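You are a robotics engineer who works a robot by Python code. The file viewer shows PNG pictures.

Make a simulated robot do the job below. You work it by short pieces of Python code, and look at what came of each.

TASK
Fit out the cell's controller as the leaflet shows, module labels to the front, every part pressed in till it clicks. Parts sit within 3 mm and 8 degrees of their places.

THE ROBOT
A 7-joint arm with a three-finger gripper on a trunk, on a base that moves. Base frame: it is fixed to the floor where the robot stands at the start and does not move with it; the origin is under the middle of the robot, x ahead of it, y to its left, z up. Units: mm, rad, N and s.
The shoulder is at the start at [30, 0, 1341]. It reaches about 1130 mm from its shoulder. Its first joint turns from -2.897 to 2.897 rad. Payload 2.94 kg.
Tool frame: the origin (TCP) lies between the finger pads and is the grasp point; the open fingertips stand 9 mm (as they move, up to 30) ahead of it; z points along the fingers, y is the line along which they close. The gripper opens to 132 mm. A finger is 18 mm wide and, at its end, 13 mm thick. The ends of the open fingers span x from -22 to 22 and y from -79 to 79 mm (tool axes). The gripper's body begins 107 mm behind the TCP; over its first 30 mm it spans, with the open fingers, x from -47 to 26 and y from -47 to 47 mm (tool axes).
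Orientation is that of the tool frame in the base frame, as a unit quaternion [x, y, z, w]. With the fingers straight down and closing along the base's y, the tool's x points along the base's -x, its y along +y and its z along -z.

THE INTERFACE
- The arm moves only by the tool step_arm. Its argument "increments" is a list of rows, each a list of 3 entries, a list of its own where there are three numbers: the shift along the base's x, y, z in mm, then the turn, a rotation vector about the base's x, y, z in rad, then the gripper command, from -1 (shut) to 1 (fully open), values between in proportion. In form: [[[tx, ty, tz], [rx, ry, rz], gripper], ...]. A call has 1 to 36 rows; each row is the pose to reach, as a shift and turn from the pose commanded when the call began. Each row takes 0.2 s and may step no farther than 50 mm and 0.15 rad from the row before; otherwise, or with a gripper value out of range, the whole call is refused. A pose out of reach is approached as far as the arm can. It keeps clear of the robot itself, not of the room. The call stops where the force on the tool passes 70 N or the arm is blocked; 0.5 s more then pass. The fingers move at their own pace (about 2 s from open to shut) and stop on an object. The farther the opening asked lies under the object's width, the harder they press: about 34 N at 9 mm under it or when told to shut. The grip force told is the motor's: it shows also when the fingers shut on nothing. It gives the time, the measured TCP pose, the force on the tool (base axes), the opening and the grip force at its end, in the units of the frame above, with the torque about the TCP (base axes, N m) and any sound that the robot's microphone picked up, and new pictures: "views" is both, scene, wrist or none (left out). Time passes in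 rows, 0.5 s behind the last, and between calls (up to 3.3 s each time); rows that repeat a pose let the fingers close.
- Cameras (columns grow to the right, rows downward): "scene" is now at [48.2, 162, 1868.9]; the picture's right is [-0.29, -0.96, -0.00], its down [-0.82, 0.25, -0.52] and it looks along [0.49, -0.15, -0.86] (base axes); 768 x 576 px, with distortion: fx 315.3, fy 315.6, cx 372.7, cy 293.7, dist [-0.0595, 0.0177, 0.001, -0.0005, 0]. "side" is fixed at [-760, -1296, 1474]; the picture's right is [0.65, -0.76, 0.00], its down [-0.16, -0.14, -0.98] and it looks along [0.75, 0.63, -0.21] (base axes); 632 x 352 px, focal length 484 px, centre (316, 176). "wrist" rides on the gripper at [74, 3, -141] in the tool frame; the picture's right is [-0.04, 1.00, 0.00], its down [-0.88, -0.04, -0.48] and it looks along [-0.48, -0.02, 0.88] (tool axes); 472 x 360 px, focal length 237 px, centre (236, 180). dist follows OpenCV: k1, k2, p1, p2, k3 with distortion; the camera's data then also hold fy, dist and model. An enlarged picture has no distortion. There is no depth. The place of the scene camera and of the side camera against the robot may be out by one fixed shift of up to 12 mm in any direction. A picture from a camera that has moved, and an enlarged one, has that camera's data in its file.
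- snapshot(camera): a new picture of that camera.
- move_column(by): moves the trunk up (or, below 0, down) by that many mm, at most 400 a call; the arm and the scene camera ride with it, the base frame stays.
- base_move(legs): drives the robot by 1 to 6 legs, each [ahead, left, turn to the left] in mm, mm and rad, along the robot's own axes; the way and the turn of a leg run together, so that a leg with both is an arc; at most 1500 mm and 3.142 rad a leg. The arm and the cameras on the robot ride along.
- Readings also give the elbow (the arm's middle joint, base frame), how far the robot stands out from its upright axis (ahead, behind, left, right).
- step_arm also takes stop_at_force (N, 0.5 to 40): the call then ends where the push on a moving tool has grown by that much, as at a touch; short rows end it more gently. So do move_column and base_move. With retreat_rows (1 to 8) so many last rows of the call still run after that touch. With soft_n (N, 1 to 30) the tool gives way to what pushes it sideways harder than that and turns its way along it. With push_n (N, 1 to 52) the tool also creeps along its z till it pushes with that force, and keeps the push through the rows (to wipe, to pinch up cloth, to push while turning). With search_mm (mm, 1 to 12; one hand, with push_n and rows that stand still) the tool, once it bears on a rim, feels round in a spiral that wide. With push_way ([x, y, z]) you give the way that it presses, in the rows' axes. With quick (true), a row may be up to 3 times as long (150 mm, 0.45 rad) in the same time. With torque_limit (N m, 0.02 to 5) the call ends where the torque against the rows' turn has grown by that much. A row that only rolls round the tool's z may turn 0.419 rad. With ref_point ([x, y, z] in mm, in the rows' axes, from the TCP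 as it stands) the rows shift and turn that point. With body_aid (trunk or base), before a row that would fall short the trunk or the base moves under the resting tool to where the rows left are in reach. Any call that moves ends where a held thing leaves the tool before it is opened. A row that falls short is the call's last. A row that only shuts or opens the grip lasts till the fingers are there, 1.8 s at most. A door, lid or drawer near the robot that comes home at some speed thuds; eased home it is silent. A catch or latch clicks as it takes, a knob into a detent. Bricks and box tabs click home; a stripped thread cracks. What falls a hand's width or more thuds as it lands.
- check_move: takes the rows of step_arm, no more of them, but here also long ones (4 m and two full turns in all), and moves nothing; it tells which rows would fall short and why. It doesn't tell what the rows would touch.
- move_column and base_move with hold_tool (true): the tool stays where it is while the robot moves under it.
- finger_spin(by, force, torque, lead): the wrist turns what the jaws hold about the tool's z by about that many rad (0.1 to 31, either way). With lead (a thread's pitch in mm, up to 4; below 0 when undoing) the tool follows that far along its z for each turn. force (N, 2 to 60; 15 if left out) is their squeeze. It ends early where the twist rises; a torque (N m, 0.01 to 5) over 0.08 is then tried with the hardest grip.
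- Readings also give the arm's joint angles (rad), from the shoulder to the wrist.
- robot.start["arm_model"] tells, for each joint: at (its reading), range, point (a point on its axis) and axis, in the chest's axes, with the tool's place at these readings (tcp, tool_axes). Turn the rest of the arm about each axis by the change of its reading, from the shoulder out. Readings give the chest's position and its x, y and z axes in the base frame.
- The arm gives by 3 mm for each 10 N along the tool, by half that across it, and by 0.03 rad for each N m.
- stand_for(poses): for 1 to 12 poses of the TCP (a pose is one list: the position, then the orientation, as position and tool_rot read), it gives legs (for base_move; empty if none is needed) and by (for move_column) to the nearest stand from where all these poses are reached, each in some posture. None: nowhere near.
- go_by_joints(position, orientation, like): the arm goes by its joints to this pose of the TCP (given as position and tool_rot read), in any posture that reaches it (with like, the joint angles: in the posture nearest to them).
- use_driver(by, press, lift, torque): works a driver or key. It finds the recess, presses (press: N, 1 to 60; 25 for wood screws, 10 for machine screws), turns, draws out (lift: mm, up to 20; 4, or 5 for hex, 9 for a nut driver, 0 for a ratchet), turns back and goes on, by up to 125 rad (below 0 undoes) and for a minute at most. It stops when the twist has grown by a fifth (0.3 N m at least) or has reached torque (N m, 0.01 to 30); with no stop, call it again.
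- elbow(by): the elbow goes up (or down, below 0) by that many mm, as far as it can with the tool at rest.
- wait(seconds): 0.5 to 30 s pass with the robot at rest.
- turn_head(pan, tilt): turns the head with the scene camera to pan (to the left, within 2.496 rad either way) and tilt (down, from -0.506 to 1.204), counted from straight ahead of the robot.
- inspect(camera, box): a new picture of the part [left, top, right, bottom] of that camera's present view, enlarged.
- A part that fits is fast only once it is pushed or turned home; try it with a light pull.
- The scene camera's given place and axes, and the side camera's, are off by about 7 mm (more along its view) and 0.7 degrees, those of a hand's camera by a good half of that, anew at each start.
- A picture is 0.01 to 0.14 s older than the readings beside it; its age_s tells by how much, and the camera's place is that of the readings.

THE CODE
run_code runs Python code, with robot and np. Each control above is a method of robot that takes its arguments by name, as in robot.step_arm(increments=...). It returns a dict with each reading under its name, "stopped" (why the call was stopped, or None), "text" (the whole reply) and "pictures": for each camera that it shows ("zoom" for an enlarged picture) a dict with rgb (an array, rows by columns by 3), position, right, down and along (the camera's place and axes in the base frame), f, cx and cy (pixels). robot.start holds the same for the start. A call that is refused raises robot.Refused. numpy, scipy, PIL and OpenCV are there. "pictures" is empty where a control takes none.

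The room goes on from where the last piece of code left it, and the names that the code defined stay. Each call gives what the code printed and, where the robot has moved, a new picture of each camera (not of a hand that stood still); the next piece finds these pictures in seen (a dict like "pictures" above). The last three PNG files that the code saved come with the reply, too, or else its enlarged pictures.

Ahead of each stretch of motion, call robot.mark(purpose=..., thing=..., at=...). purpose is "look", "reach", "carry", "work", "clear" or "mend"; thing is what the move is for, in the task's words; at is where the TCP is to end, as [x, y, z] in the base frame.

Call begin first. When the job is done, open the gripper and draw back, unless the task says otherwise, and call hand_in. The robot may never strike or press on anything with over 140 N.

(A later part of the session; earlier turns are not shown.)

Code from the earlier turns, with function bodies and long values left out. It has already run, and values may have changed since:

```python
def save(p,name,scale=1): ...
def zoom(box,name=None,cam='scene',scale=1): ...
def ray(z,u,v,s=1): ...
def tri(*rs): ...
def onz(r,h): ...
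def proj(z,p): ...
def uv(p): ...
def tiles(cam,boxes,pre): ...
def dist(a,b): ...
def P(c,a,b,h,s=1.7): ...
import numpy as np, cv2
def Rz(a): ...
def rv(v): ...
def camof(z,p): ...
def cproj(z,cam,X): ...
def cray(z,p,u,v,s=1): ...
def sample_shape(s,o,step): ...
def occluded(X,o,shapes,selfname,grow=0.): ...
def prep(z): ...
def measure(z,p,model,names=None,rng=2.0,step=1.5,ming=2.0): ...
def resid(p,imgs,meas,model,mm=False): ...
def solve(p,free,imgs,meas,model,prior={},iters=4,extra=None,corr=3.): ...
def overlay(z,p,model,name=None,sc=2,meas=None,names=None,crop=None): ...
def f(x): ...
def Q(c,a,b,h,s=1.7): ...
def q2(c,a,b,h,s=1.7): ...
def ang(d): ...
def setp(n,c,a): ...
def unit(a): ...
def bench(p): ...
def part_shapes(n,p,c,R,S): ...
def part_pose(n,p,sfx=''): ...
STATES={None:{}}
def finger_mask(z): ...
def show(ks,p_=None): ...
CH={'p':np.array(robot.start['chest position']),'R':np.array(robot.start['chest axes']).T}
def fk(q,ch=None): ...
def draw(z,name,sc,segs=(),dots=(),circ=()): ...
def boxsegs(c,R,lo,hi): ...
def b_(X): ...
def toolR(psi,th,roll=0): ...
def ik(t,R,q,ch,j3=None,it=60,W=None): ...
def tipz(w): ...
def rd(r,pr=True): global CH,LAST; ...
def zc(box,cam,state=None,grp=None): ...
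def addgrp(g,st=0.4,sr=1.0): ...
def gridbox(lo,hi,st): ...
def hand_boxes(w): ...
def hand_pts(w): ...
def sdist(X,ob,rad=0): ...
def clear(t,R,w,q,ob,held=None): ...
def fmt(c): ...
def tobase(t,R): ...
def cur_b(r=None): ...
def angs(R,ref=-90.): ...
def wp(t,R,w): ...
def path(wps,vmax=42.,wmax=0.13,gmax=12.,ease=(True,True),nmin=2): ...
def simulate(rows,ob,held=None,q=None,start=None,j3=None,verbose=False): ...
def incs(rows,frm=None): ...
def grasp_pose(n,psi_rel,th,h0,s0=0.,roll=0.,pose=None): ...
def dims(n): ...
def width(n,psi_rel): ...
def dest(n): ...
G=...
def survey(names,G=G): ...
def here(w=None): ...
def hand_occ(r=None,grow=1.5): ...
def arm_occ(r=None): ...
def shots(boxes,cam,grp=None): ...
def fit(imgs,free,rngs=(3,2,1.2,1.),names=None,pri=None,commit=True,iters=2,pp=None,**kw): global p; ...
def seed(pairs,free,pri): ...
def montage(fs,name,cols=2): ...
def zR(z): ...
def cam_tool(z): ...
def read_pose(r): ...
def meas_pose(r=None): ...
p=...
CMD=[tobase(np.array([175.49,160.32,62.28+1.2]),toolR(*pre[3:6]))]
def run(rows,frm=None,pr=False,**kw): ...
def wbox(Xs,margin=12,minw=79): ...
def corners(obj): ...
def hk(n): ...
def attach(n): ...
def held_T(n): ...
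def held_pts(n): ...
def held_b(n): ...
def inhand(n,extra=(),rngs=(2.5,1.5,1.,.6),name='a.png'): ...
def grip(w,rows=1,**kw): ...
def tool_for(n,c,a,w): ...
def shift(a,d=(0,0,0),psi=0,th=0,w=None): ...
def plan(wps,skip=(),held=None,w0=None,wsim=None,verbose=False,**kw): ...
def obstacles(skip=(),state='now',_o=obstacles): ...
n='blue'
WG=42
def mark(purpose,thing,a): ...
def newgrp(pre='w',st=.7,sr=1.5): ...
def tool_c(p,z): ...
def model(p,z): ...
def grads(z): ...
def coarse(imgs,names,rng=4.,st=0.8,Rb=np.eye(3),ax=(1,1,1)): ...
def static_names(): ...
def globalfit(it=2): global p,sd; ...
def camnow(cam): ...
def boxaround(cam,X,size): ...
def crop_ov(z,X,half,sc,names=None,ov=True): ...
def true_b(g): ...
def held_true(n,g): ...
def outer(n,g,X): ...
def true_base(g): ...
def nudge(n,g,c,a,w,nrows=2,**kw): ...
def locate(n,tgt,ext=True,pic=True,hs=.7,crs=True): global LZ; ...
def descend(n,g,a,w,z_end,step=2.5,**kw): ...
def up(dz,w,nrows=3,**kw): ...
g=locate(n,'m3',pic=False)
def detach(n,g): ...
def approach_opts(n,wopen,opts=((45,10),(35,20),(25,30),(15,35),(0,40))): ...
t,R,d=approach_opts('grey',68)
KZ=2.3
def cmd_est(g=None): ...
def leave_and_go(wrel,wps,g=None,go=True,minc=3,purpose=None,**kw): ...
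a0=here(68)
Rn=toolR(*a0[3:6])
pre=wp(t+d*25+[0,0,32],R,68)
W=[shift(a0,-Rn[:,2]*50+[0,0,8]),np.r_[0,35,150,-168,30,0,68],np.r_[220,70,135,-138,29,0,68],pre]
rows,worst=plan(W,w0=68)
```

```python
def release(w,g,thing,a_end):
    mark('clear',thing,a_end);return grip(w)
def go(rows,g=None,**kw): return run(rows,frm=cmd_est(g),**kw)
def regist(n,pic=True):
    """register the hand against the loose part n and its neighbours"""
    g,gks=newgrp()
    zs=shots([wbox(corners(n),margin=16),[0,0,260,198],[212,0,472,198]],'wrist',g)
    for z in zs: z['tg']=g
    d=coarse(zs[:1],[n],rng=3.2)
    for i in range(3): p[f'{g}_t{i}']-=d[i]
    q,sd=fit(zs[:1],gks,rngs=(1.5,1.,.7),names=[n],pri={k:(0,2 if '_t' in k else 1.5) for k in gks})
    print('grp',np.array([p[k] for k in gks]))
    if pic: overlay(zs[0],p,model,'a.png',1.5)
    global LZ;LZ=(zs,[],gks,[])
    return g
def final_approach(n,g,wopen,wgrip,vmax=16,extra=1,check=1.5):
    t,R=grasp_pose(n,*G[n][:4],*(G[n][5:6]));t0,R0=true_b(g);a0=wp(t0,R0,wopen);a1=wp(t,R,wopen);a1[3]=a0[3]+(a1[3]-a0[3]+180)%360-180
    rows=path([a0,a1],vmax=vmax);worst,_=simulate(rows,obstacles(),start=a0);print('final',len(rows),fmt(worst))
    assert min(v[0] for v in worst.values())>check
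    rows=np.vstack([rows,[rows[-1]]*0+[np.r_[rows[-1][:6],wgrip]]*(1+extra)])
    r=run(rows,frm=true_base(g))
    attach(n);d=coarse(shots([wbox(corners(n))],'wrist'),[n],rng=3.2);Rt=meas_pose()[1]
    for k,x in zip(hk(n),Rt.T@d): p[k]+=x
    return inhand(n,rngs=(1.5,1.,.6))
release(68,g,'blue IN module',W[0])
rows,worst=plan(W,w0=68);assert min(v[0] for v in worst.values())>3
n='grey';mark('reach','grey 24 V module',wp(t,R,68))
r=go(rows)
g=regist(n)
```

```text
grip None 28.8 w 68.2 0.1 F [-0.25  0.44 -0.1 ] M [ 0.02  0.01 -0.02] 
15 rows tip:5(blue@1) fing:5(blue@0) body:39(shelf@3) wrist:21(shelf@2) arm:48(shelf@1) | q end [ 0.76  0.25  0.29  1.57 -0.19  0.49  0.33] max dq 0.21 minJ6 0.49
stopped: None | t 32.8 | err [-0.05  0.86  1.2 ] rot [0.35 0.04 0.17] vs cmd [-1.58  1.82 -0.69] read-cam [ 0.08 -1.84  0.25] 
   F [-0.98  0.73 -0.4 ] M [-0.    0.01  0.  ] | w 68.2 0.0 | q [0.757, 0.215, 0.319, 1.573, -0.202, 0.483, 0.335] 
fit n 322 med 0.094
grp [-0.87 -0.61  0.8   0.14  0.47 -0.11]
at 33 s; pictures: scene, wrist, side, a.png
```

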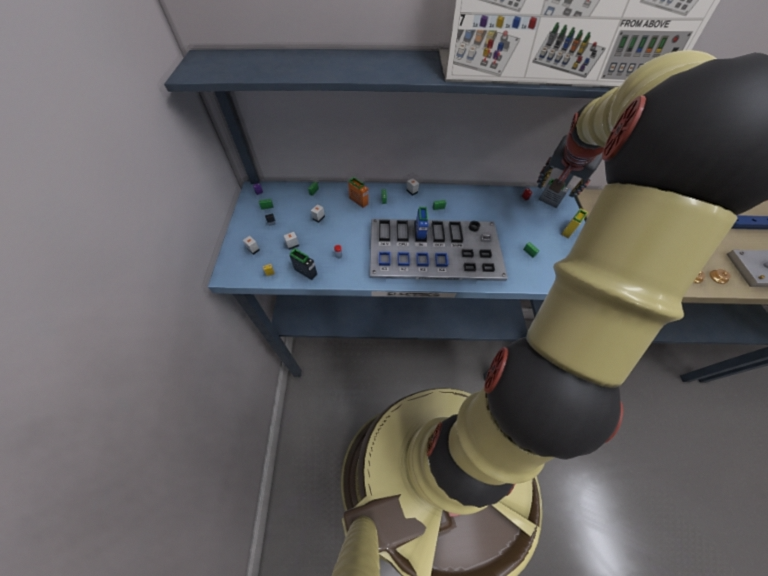

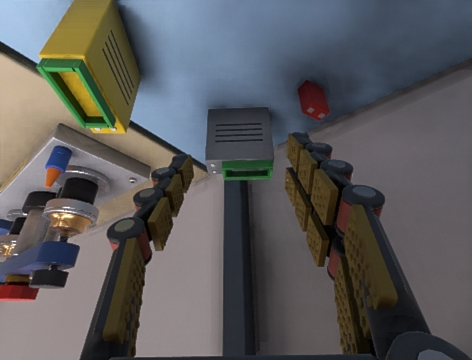

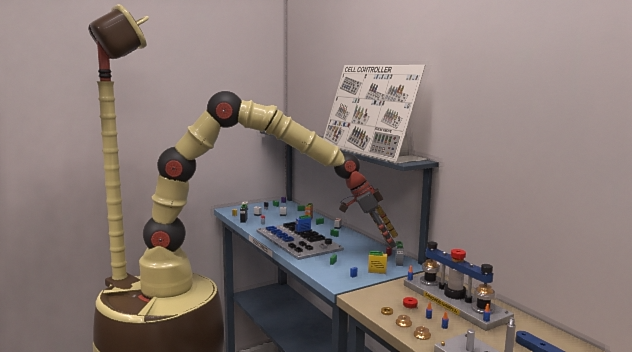

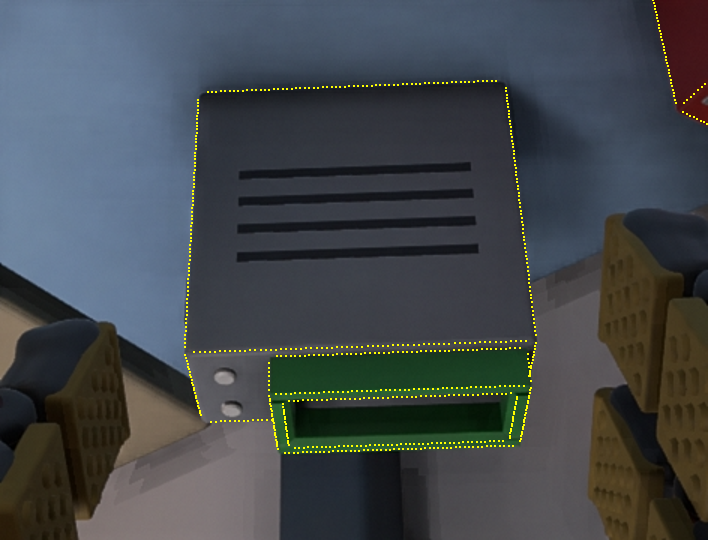

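```python
zs=final_approach(n,g,68,WG)
c0,a0,_=held_b(n);D=dest(n)
W=[tool_for(n,c0+[-10,-18,22],a0,WG),tool_for(n,[270,75,60],-42,WG),tool_for(n,[60,5,100],-68,WG),tool_for(n,[-95,15,88],-86,WG),tool_for(n,D+[0,0,38],-90,WG),tool_for(n,D+[0,0,17],-90,WG)]
rows,worst=plan(W,held=held_pts(n),w0=WG,wsim=56)
print(fmt(simulate([np.r_[x[:6],56] for x in rows[2:-3]],obstacles(),held_pts(n))[0]))
```

```text
final 5 tip:6(grey@1) fing:6(grey@3) wrist:17(shelf@2) arm:33(shelf@4)
stopped: None | t 35.2 | err [ 0.04  0.35 -1.23] rot [-0.31  0.16  0.15] vs cmd [-0.68  1.49 -1.17] read-cam [-1.25  0.    0.38] 
   F [-0.73  0.29  0.4 ] M [0.   0.02 0.01] | w 55.9 33.7 | q [0.763, 0.298, 0.332, 1.515, -0.213, 0.459, 0.34] {'mean force': [0.44, 0.73, 0.33]}
fit n 248 med 0.039
in hand [21.53  0.1  54.64 -0.06 -0.38  0.04] change [ 0.1   0.25 -0.21 -0.06 -0.38  0.04] sd [0.17 0.15 0.35 0.39 0.35 0.39] 
   bench (array([346.54, 186.68,  -0.68]), np.float64(-35.93487566800683), array([-0.16, -0.35]))
18 rows tip:13(fred@0) fing:15(fred@0) body:49(shelf@15) wrist:16(shelf@0) arm:33(shelf@0) held:3(table@0) | q end [-0.16  0.23  0.38  1.48 -0.49  1.36  2.23] max dq 0.2 minJ6 0.47
tip:27(yellow_h@1) fing:30(yellow_h@0) body:50(shelf@12) wrist:47(shelf@0) held:17(blue_h@11)
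at 35 s; pictures: scene, wrist, side, a.png
```

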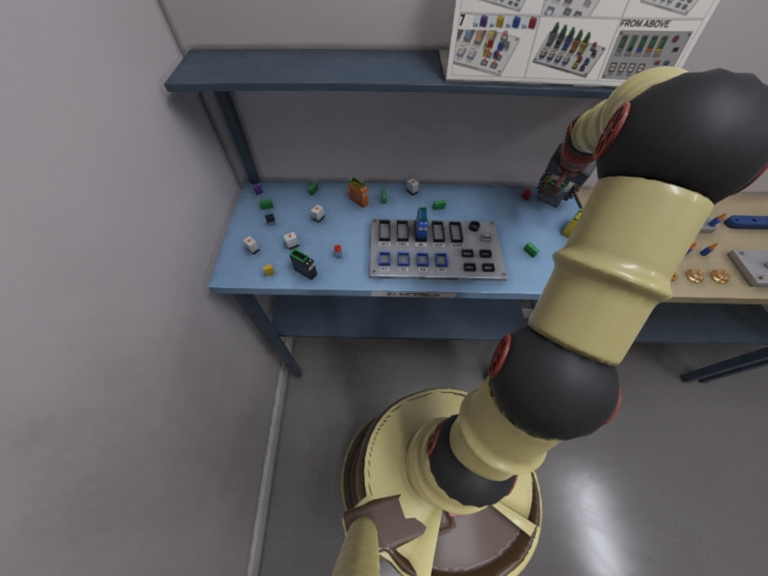

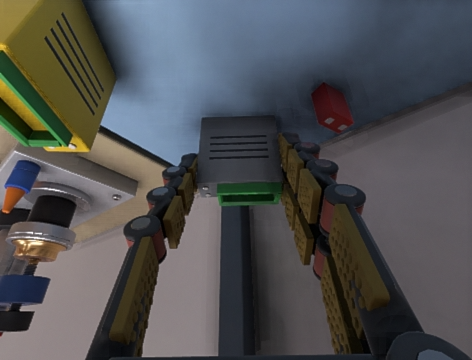

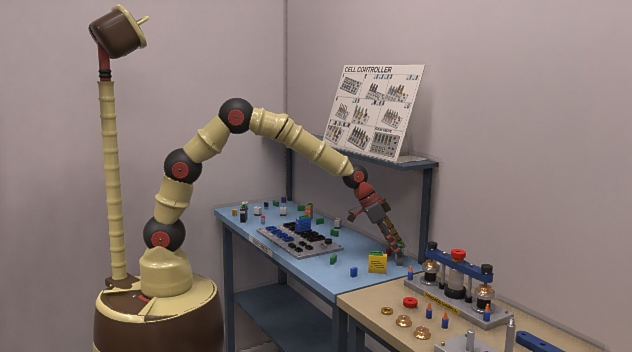

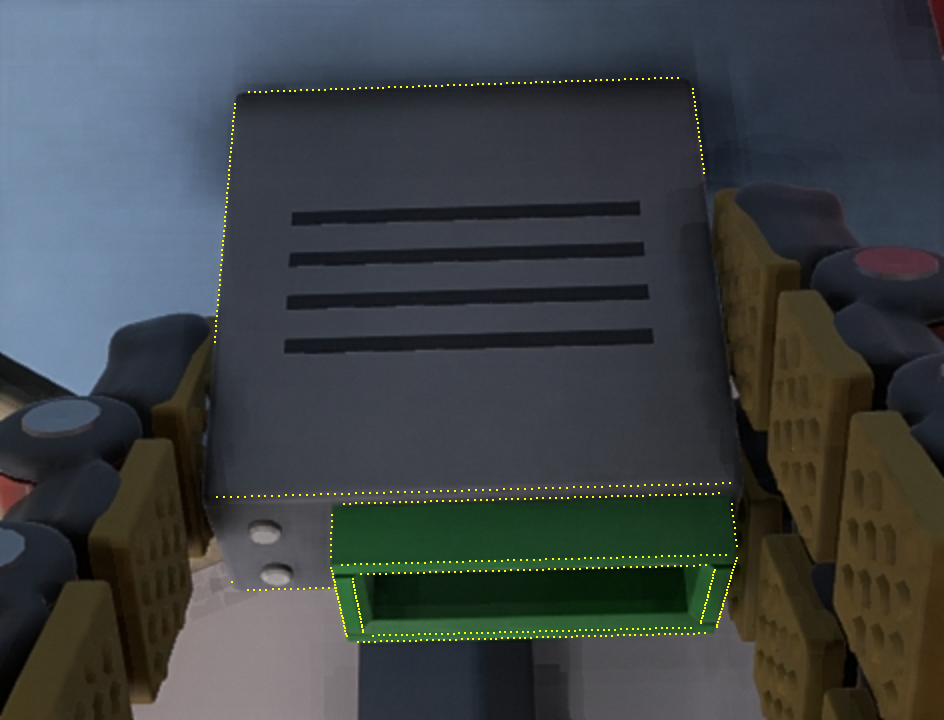

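```python
mark('carry','grey 24 V module',W[-1])
r=go(rows)
g=locate(n,'m1')
```

```text
stopped: None | t 40.0 | err [ 0.58 -1.01  2.43] rot [-0.5  -0.31 -0.02] vs cmd [-0.1   0.47  1.26] read-cam [-0.56 -0.37  0.61] 
   F [-0.09  0.29 -0.8 ] M [0.02 0.04 0.01] | w 55.9 33.7 | q [-0.166, 0.213, 0.401, 1.463, -0.489, 1.37, 2.222] 
fit n 1710 med 0.165
fit n 5456 med 0.164
grp [-0.53  0.15  0.36  0.65 -1.1  -0.04] slip [ 0.1   0.01  0.46 -0.11  0.52  0.08] 
  part-dest [ 0.94 -1.96 19.25] yaw -90.04 tilt [0.27 0.31]
at 40 s; pictures: scene, wrist, side, a.png
```

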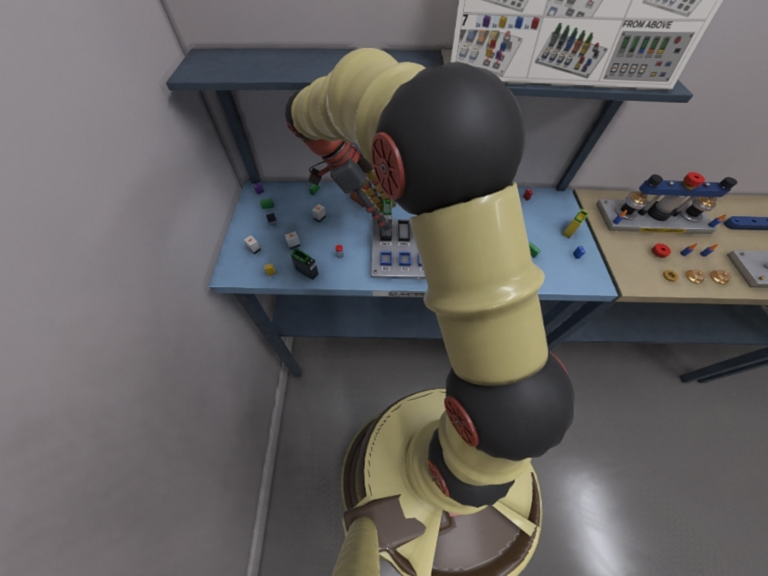

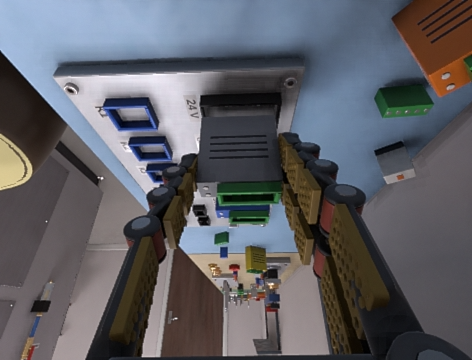

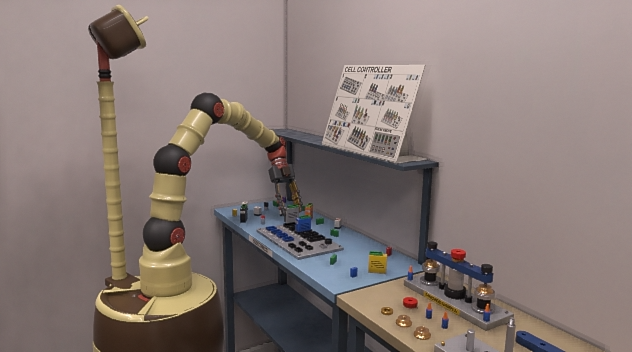

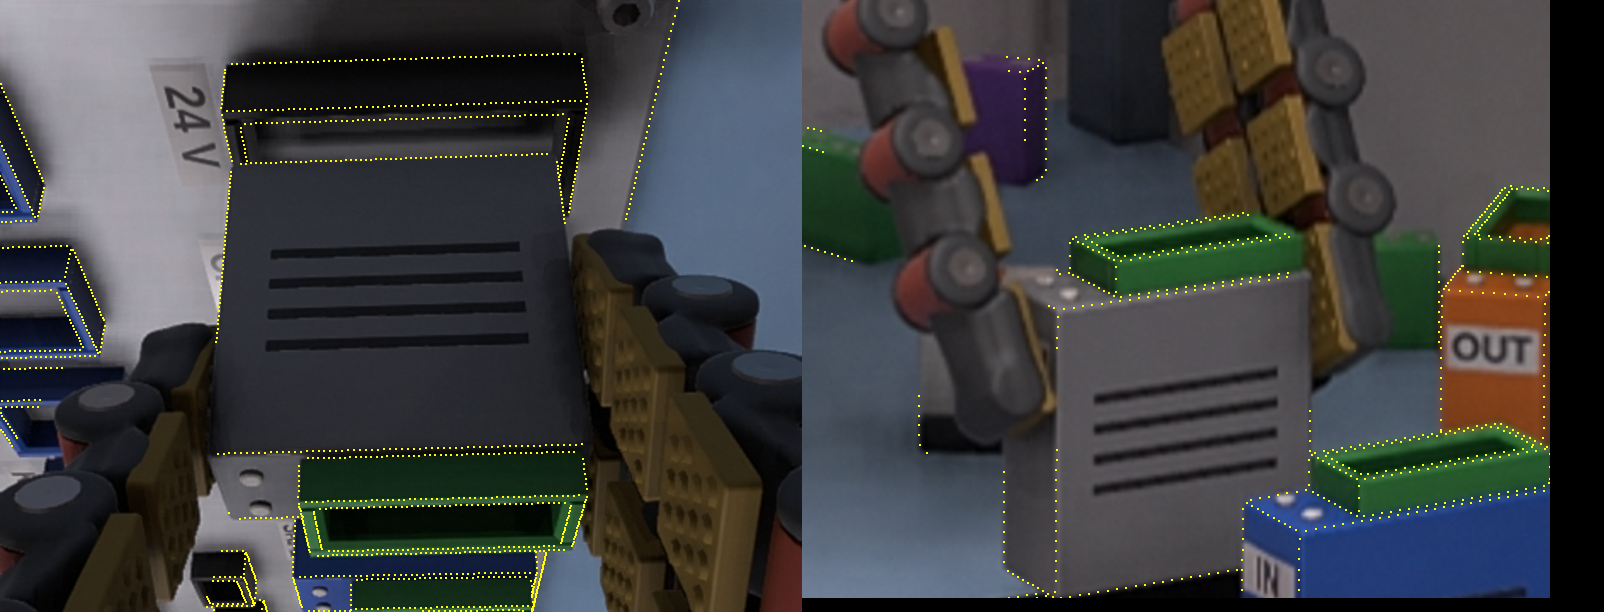

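```python
def enter(n,g,a,w,rim,z_end,force=5,step=2.5,off=(0,0)):
    """line up while sinking to just over the rim, then straight down"""
    t,R=true_b(g);a0=wp(t,R,w);c,_,_=held_true(n,g);D=dest(n)+[off[0],off[1],0];h=c[2]-D[2];h1=min(h,rim+1.8)
    a1=tool_for(n,D+[0,0,h1],a,w);a1[3]=a0[3]+(a1[3]-a0[3]+180)%360-180
    rows=[a0+(a1-a0)*np.array([.75,.75,.5,.75,.75,.75,1]),a1]
    k=max(1,int(np.ceil((h1-z_end)/step)))
    rows+=[shift(a1,[0,0,(z_end-h1)*(i+1)/k]) for i in range(k)]
    return run(np.array(rows),frm=true_base(g),stop_at_force=force)
def press(n,g,w,over=9,force=28,step=2.):
    c,_,_=held_true(n,g);h=c[2]-dest(n)[2];F=LAST['wrist_force'][2];dz=-(h+over)+(F/KZ if F>2 else 0);k=int(np.ceil(-dz/step))
    I=[[[0,0,float(dz*(i+1)/k)],[0,0,0],float(np.clip(w/66-1,-1,1))] for i in range(k)];z0=LAST['position'][2]
    r=rd(robot.step_arm(increments=I,stop_at_force=force),False);B=bench(p)[1]
    print('press',round(dz,1),r['stopped'],'t',r['time_s'],'moved',round(r['position'][2]-z0,1),'F',B.T@r['wrist_force'],'M',B.T@r['moment'],'w',r['gripper_width'],r['grasp_force'],'HEARD',r.get('heard',''));return r
mark('work','press the grey 24 V module home',tool_for(n,dest(n),-90,WG))
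r=enter(n,g,-90,WG,12,6.5)
g=locate(n,'m1')
```

```text
stopped: stopped in row 5: the force on the tool changed by as much as was asked; the commanded pose now lies on the row's line, as far along as the tool got | t 41.9 | err [-0.66  1.86  0.96] rot [ 0.21 -0.    0.04] vs cmd [0. 0. 0.] read-cam [-0.08 -1.85 -0.47] 
   F [0.45 0.57 0.  ] M [-0.06 -0.05 -0.04] | w 55.9 34.0 | q [-0.169, 0.222, 0.414, 1.466, -0.497, 1.349, 2.241] {'stopped in row 5': "the force on the tool changed by as much as was asked; the commanded pose now lies on the row's line, as far along as the tool got"}
fit n 1278 med 0.148
fit n 5180 med 0.167
grp [-1.67 -0.1   0.42  0.11  1.56 -1.29] slip [ 0.05 -0.02 -0.15  0.09 -0.05  0.01] 
  part-dest [-0.11  0.09  8.04] yaw -90.08 tilt [-0.07 -0.05]
at 42 s; pictures: scene, wrist, side, a.png
```

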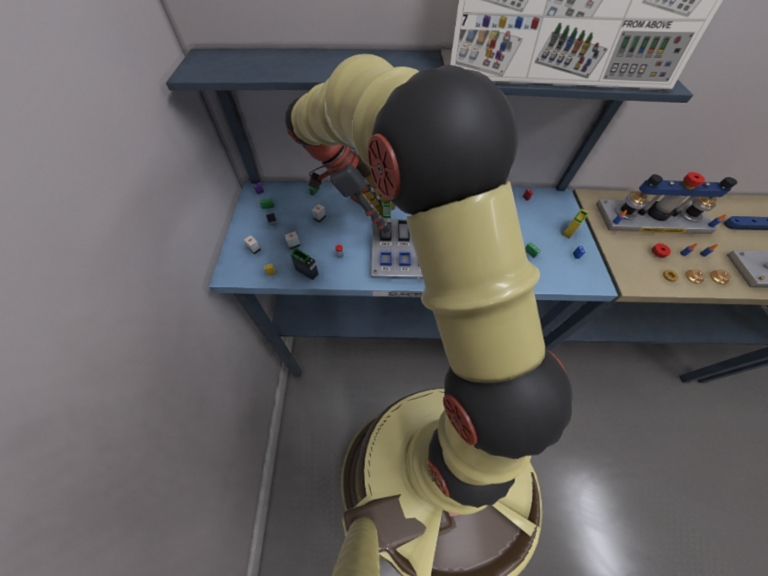

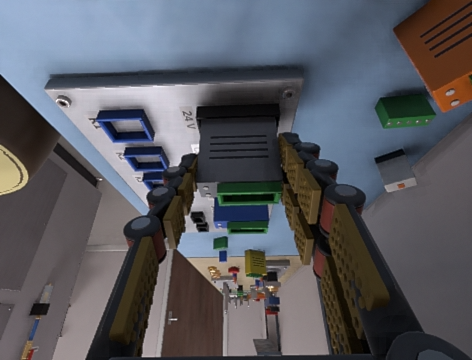

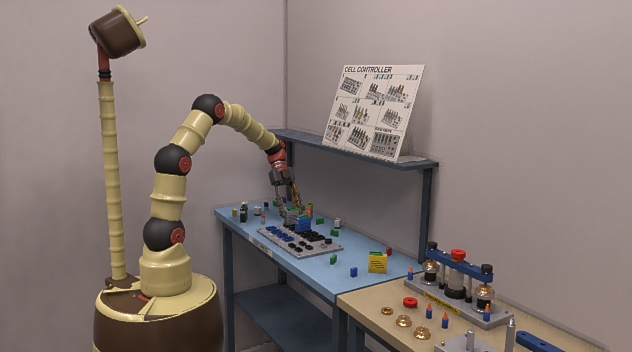

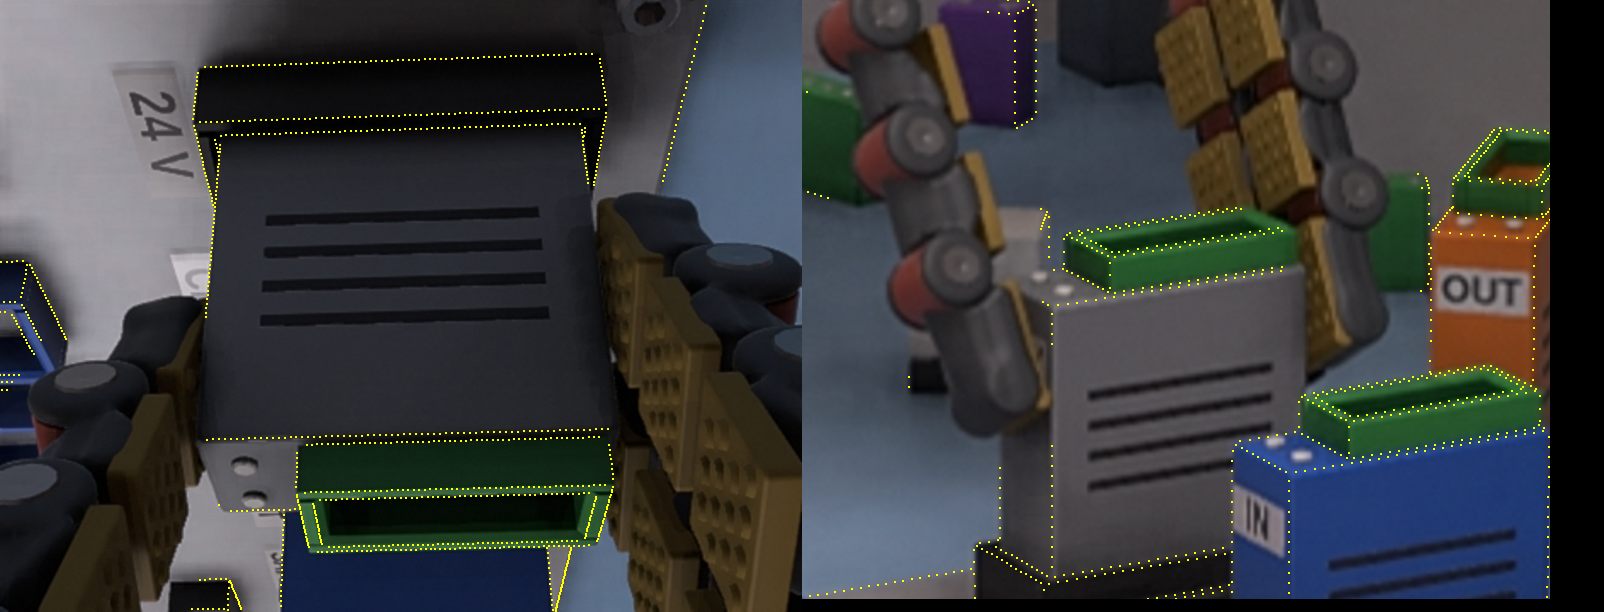

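```python
def pull(w,target=4.5):
    F=LAST['wrist_force'][2];return up((F+target)/KZ,w)
def seat(n,g,w,tgt,over=9,force=28,thing=''):
    r=press(n,g,w,over,force)
    g=locate(n,tgt)
    if 'snap' in r.get('heard','') or 'click' in r.get('heard',''):
        mark('work','light pull on the '+thing,here());r=pull(w);g=locate(n,tgt)
    return g
g=seat(n,g,WG,'m1',thing='grey 24 V module')
G['black']=(-90,0,34,0,-90)
survey(['black','orange','yellow'])
```

```text
press -17.0 None t 43.9 moved -7.8 F [ 3.57 -1.25 20.9 ] M [-0.24 -0.28 -0.02] w 55.9 33.8 HEARD snap
fit n 1172 med 0.139
fit n 5236 med 0.169
grp [-1.39 -0.12 -0.01  0.66  1.06 -1.04] slip [-0.14 -0.19  0.06  0.19 -0.11 -0.01] 
  part-dest [ 0.09 -0.08  0.2 ] yaw -90.17 tilt [-0.41  0.09]
up 11.043478260869566 None t 44.7 moved 0.1 F [ 1.52 -0.45 -3.  ] M [ 0.   -0.07 -0.05] w 55.9 33.8 
fit n 1169 med 0.147
fit n 5223 med 0.168
grp [-1.47  0.75  0.12 -0.58  0.28 -0.27] slip [-0.13 -0.09  0.1   0.08 -0.11  0.03] 
  part-dest [ 0.22 -0.13  0.22] yaw -90.26 tilt [-0.41  0.24]
black pick -123 [-0.34  0.08  0.3   1.76  0.    0.99  1.23]  tip:27(fyel) fing:33(r2)
black put  -180 [0.18 0.12 0.3  1.68 0.   1.04 1.71]  tip:13(blue) fing:12(blue) wrist:18(shelf) arm:51(shelf)
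orange pick -43 [ 0.17  0.21  0.3   1.68  0.64  0.59 -1.15]  tip:29(table) fing:42(g3) cam:46(black_h) wrist:11(shelf) arm:29(shelf)
orange put  -90 [ 0.36 -0.16  0.3   2.14  0.09  0.3  -0.13]  tip:8(blue) fing:2(blue)
yellow pick -40 [ 0.99  0.44  0.3   1.23  0.19  1.17 -1.61]  tip:26(fblue) fing:29(fblue) wrist:18(shelf) arm:45(shelf)
yellow put  -180 [ 0.34  0.11  0.3   1.71 -0.2   1.03  1.65]  tip:12(orange) fing:11(orange) wrist:18(shelf) arm:50(shelf)
at 45 s; pictures: scene, wrist, side, a.png
```

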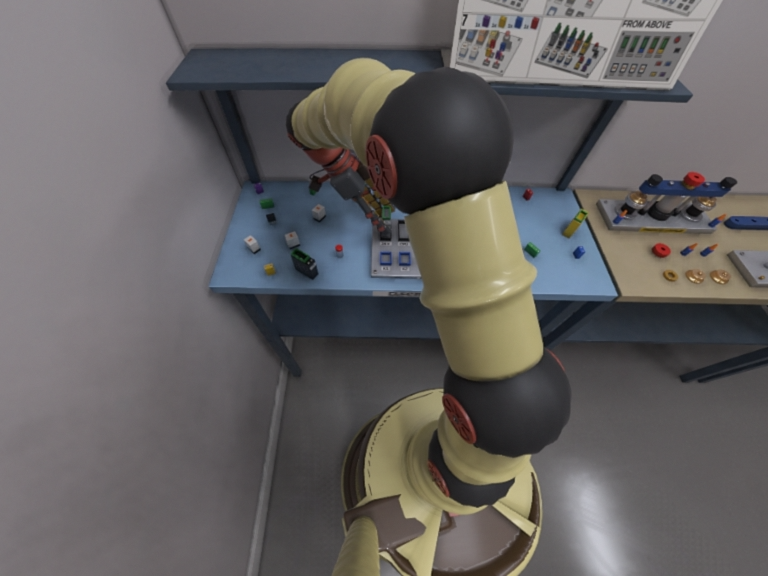

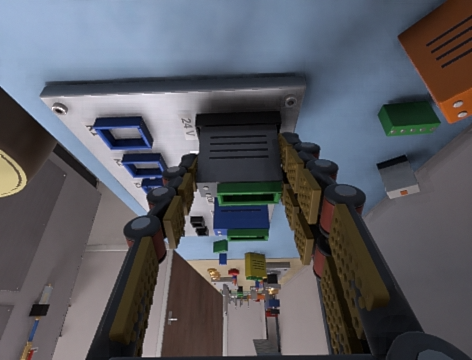

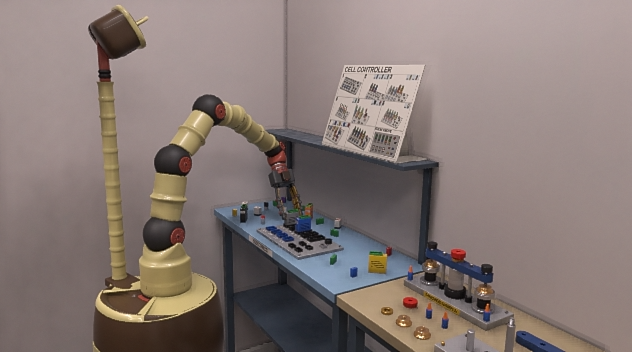

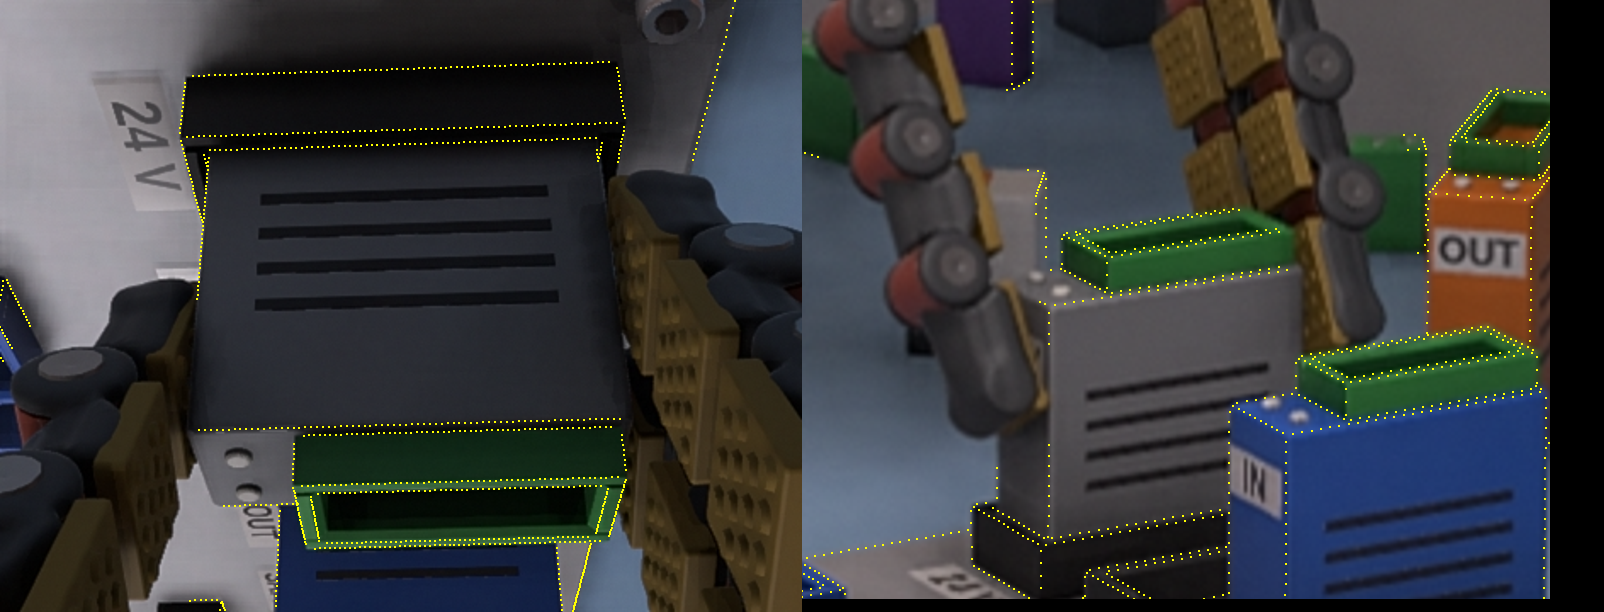

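```python
def safe(worst,m=3): assert min(v[0] for v in worst.values())>m,worst
detach(n,g)
n='black';t,R=grasp_pose(n,*G[n][:4]);pre=wp(t+[0,0,38],R,70)
a0=here(68);Rn=toolR(*a0[3:6])
W=[shift(a0,-Rn[:,2]*40+[-5,0,0]),np.r_[-260,-25,128,-145,14,0,70],pre]
rows,worst=plan(W,w0=68);safe(worst)
release(68,g,'grey 24 V module',W[0])
rows,worst=plan(W,w0=68);safe(worst)
mark('reach','black CPU module',wp(t,R,68));r=go(rows)
g=regist(n)
zs=final_approach(n,g,70,WG)
c0,a0,_=held_b(n);D=dest(n)
W=[tool_for(n,c0+[3,0,25],a0,WG),tool_for(n,[-215,-50,62],-58,WG),tool_for(n,[-105,-28,52],-87,WG),tool_for(n,D+[0,-30,30],-90,WG),tool_for(n,D+[0,0,18],-90,WG)]
rows,worst=plan(W,held=held_pts(n),w0=WG,wsim=56)
print(fmt(simulate([np.r_[x[:6],56] for x in rows[2:-2]],obstacles(),held_pts(n))[0]))
```

```text
13 rows tip:4(grey@0) fing:4(grey@0) body:58(shelf@3) wrist:16(shelf@1) arm:45(shelf@1) | q end [-0.34 -0.01  0.4   1.64  0.    1.1   1.23] max dq 0.13 minJ6 1.1
grip None 45.7 w 68.3 0.0 F [-0.63  0.95 -0.8 ] M [-0.02 -0.01 -0.01] 
13 rows tip:4(grey@1) fing:4(grey@0) body:58(shelf@2) wrist:16(shelf@1) arm:45(shelf@1) | q end [-0.34 -0.01  0.4   1.65  0.    1.1   1.23] max dq 0.12 minJ6 1.1
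stopped: None | t 48.8 | err [-1.31 -1.3  -0.36] rot [ 0.17  0.06 -0.08] vs cmd [ -0.71  -1.78 -17.19] read-cam [0.23 0.09 0.16] 
   F [ 0.69 -0.19 -0.2 ] M [0.01 0.03 0.02] | w 69.7 0.1 | q [-0.351, -0.014, 0.408, 1.644, -0.002, 1.096, 1.243] 
fit n 348 med 0.08
grp [ 0.42 -0.46 -0.8   0.05  0.33 -0.5 ]
final 5 tip:7(black@2) fing:7(black@4)
stopped: None | t 51.5 | err [ 0.83 -0.05  0.29] rot [-0.49 -0.14 -0.16] vs cmd [  0.46  -1.35 -17.72] read-cam [-0.26 -0.09 -0.39] 
   F [0.06 0.13 0.2 ] M [ 0.01  0.01 -0.01] | w 55.6 33.6 | q [-0.344, 0.007, 0.445, 1.665, 0.003, 1.028, 1.234] {'mean force': [0.06, 0.3, 0.4]}
fit n 261 med 0.05
in hand [ 0.22  0.33 63.45 -0.06 -0.2   0.05] change [ 0.32  0.3  -0.75 -0.06 -0.2   0.05] sd [0.17 0.13 0.53 0.18 0.21 0.26] 
   bench (array([-319.62,  -78.18,    0.75]), np.float64(-32.8604872866637), array([-0.06, -0.2 ]))
13 rows tip:8(grey_h@10) fing:15(blue_h@12) wrist:18(shelf@12) arm:54(shelf@12) held:5(table@0) | q end [0.19 0.05 0.41 1.59 0.02 1.1  1.7 ] max dq 0.08 minJ6 1.05
tip:8(grey_h@8) fing:23(blue_h@8) wrist:51(shelf@8) held:14(grey@7)
at 52 s; pictures: scene, wrist, side, a.png
```

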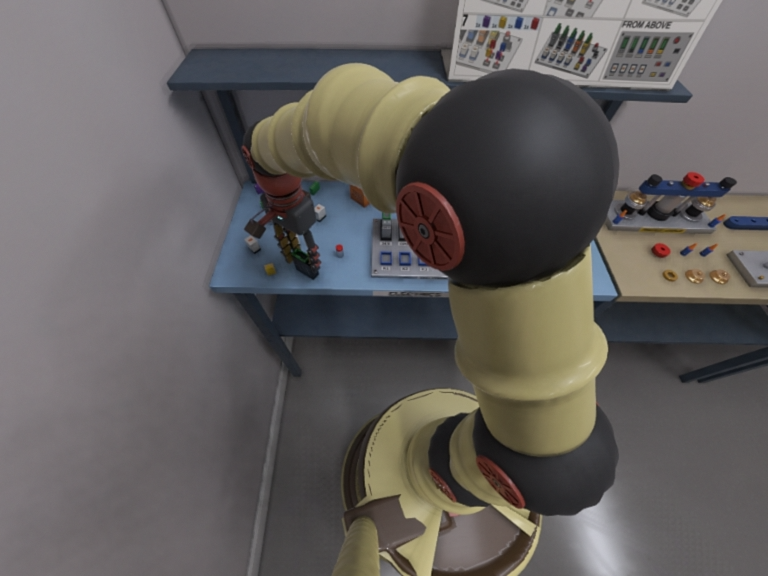

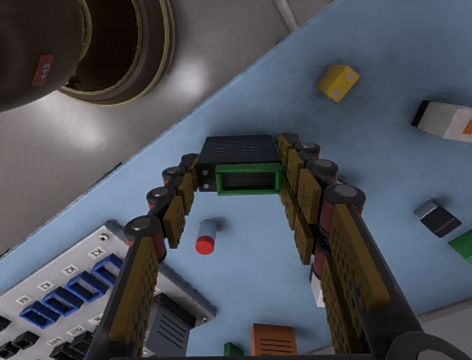

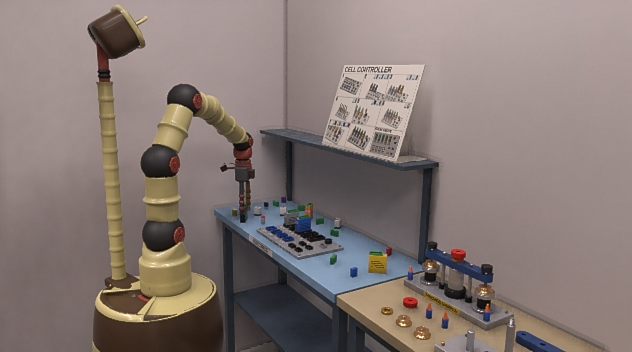

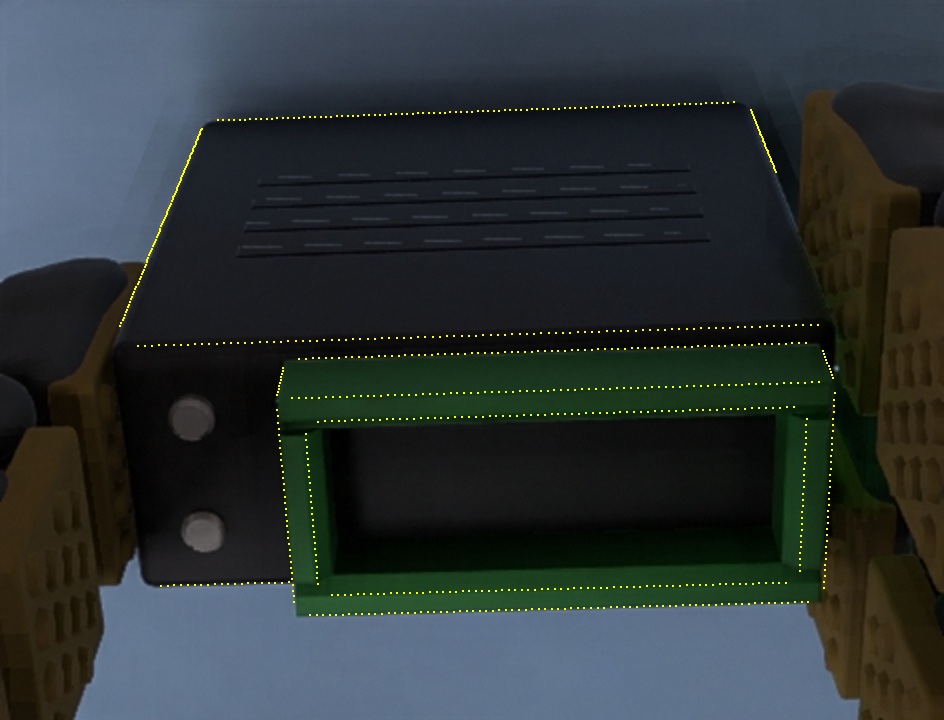

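```python
W=[tool_for(n,c0+[3,0,25],a0,WG),tool_for(n,[-210,-65,64],-58,WG),tool_for(n,[-92,-38,60],-88,WG),tool_for(n,D+[0,-25,38],-90,WG),tool_for(n,D+[0,0,18],-90,WG)]
rows,worst=plan(W,held=held_pts(n),w0=WG,wsim=56)
w2=simulate([np.r_[x[:6],56] for x in rows[2:-2]],obstacles(),held_pts(n))[0];print(fmt(w2));safe(w2,10)
mark('carry','black CPU module',W[-1])
r=go(rows)
g=locate(n,'m2')
```

```text
13 rows tip:12(blue@12) fing:15(blue_h@12) body:59(shelf@10) wrist:18(shelf@12) arm:54(shelf@12) held:5(table@0) | q end [0.19 0.05 0.41 1.59 0.02 1.1  1.7 ] max dq 0.09 minJ6 1.05
tip:15(blue_h@8) fing:31(blue_h@8) body:59(shelf@8) wrist:50(shelf@8) held:22(grey@8)
stopped: None | t 55.3 | err [-1.96  1.69  0.2 ] rot [ 0.38 -0.09  0.13] vs cmd [ -1.5    0.34 -17.52] read-cam [ 0.23 -0.6  -0.03] 
   F [ 0.38 -0.19 -0.1 ] M [ 0.02 -0.02 -0.02] | w 55.6 33.4 | q [0.171, 0.04, 0.407, 1.595, 0.01, 1.098, 1.71] 
fit n 1943 med 0.161
fit n 8138 med 0.171
grp [-3.01 -1.98  0.73  4.4  -1.85 -0.41] slip [-0.09  0.07  0.46 -0.1   0.18 -0.04] 
  part-dest [ 0.07 -0.01 18.12] yaw -89.86 tilt [ 0.36 -0.5 ]
at 55 s; pictures: scene, wrist, side, a.png
```

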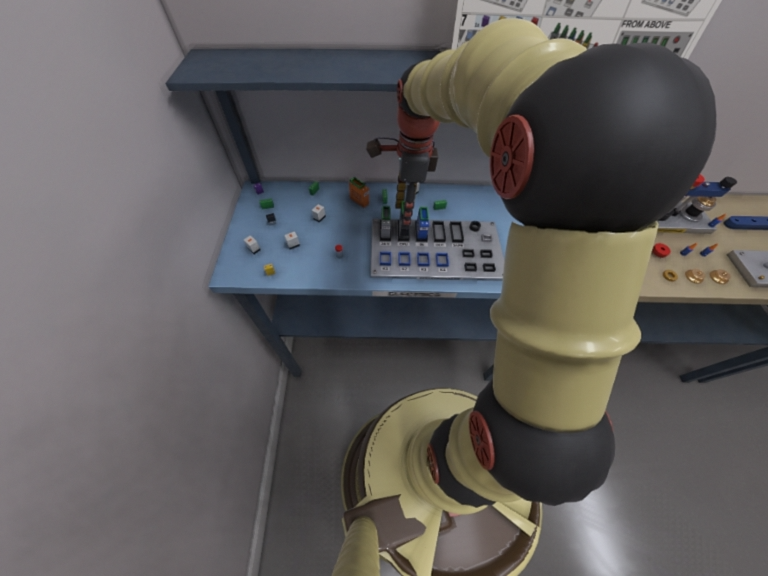

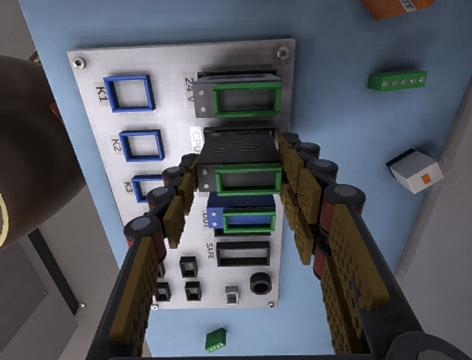

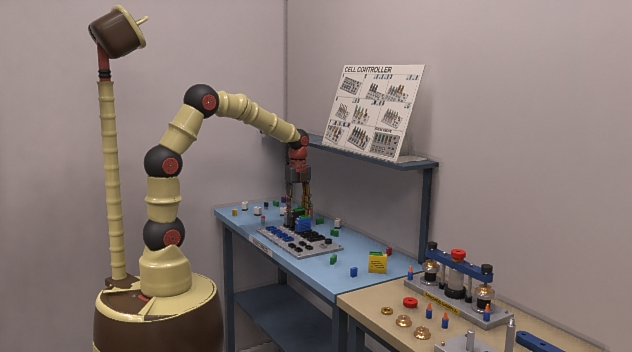

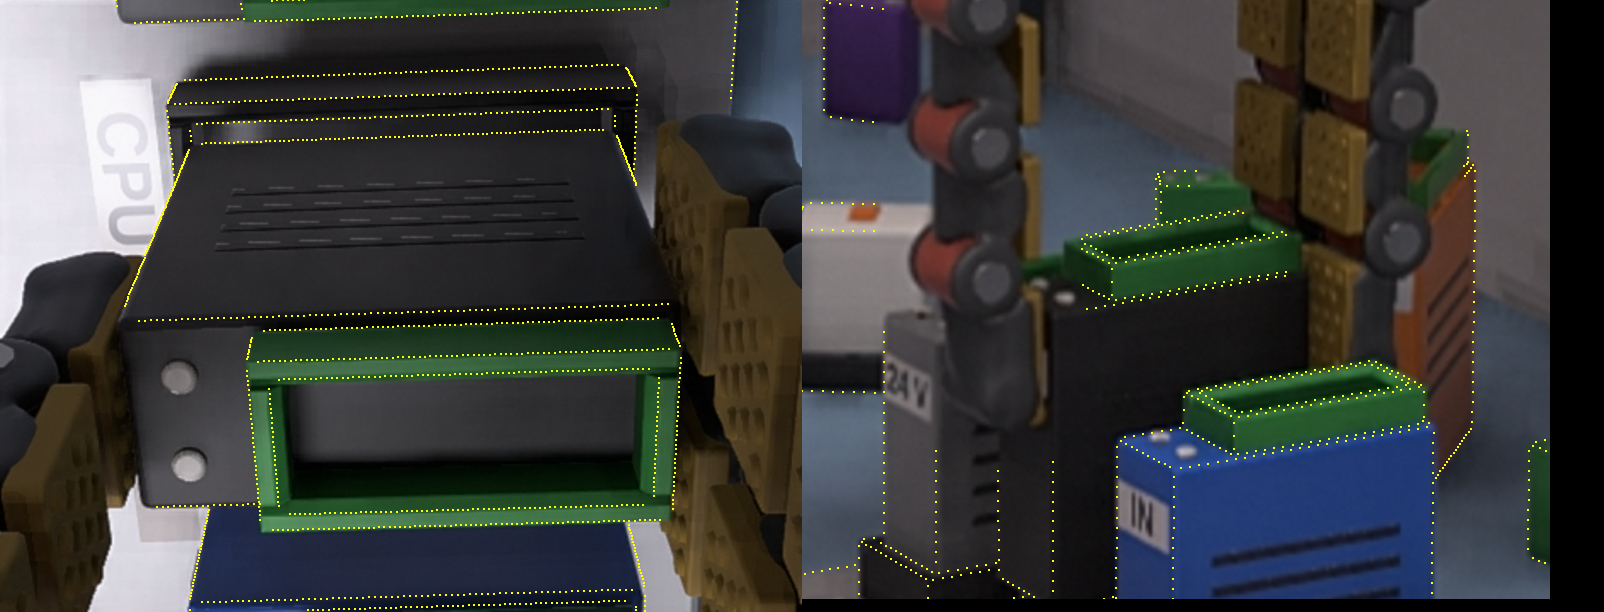

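```python
def insert(n,g,a,w,tgt,rim,thing,z_mid=None,over=9,force=28,fin=8,tol=0.9):
    mark('work','press the '+thing+' home',tool_for(n,dest(n),a,w))
    r=enter(n,g,a,w,rim,z_mid if z_mid is not None else rim-5.5,force=fin)
    g=locate(n,tgt);c,_,_=held_true(n,g);e=c-dest(n)
    if e[2]>rim-2.0 or np.abs(e[:2]).max()>tol:
        print('NOT IN');return g,False
    r=press(n,g,w,over,force);g=locate(n,tgt);h=r.get('heard','')
    if not h: print('NO CLICK');return g,False
    mark('work','light pull on the '+thing,here());r=pull(w);g=locate(n,tgt)
    return g,held_true(n,g)[0][2]-dest(n)[2]<1.0
g,ok=insert(n,g,-90,WG,'m2',12,'black CPU module');print(ok)
```

```text
stopped: None | t 56.7 | err [-1.94  1.65  1.02] rot [ 0.29 -0.44  0.1 ] vs cmd [ -1.3   -0.23 -16.12] read-cam [ 0.68 -0.53  1.78] 
   F [1.11 1.73 4.1 ] M [ 0.08 -0.07 -0.04] | w 55.6 33.7 | q [0.164, 0.049, 0.414, 1.597, 0.0, 1.084, 1.723] 
fit n 1773 med 0.146
fit n 8174 med 0.172
grp [-2.31 -1.27  1.26  3.   -0.06  0.39] slip [ 0.03 -0.04  0.16  0.04  0.11  0.23] 
  part-dest [-0.14 -0.01  8.41] yaw -90.11 tilt [-0.16 -0.2 ]
press -15.6 None t 58.6 moved -8.9 F [ 0.72 -0.92 19.2 ] M [-0.15  0.04  0.  ] w 55.6 33.9 HEARD snap
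fit n 1737 med 0.15
fit n 8344 med 0.162
grp [-2.78 -0.84 -0.57  2.47 -2.31  0.05] slip [ 0.03 -0.24 -0.07  0.2  -0.05  0.12] 
  part-dest [-0.15 -0.16  0.32] yaw -90.23 tilt [-0.03  0.01]
up 10.304347826086957 None t 59.9 moved 0.1 F [-3.29 -0.24 -1.6 ] M [0.1  0.19 0.02] w 55.6 34.1 
fit n 1732 med 0.146
fit n 8406 med 0.16
grp [-1.99 -0.73  0.04  2.17 -2.01  0.13] slip [-0.02  0.01  0.05 -0.01  0.01  0.02] 
  part-dest [-0.14 -0.15  0.27] yaw -90.24 tilt [0.07 0.1 ]
True
at 60 s; pictures: scene, wrist, side, a.png
```

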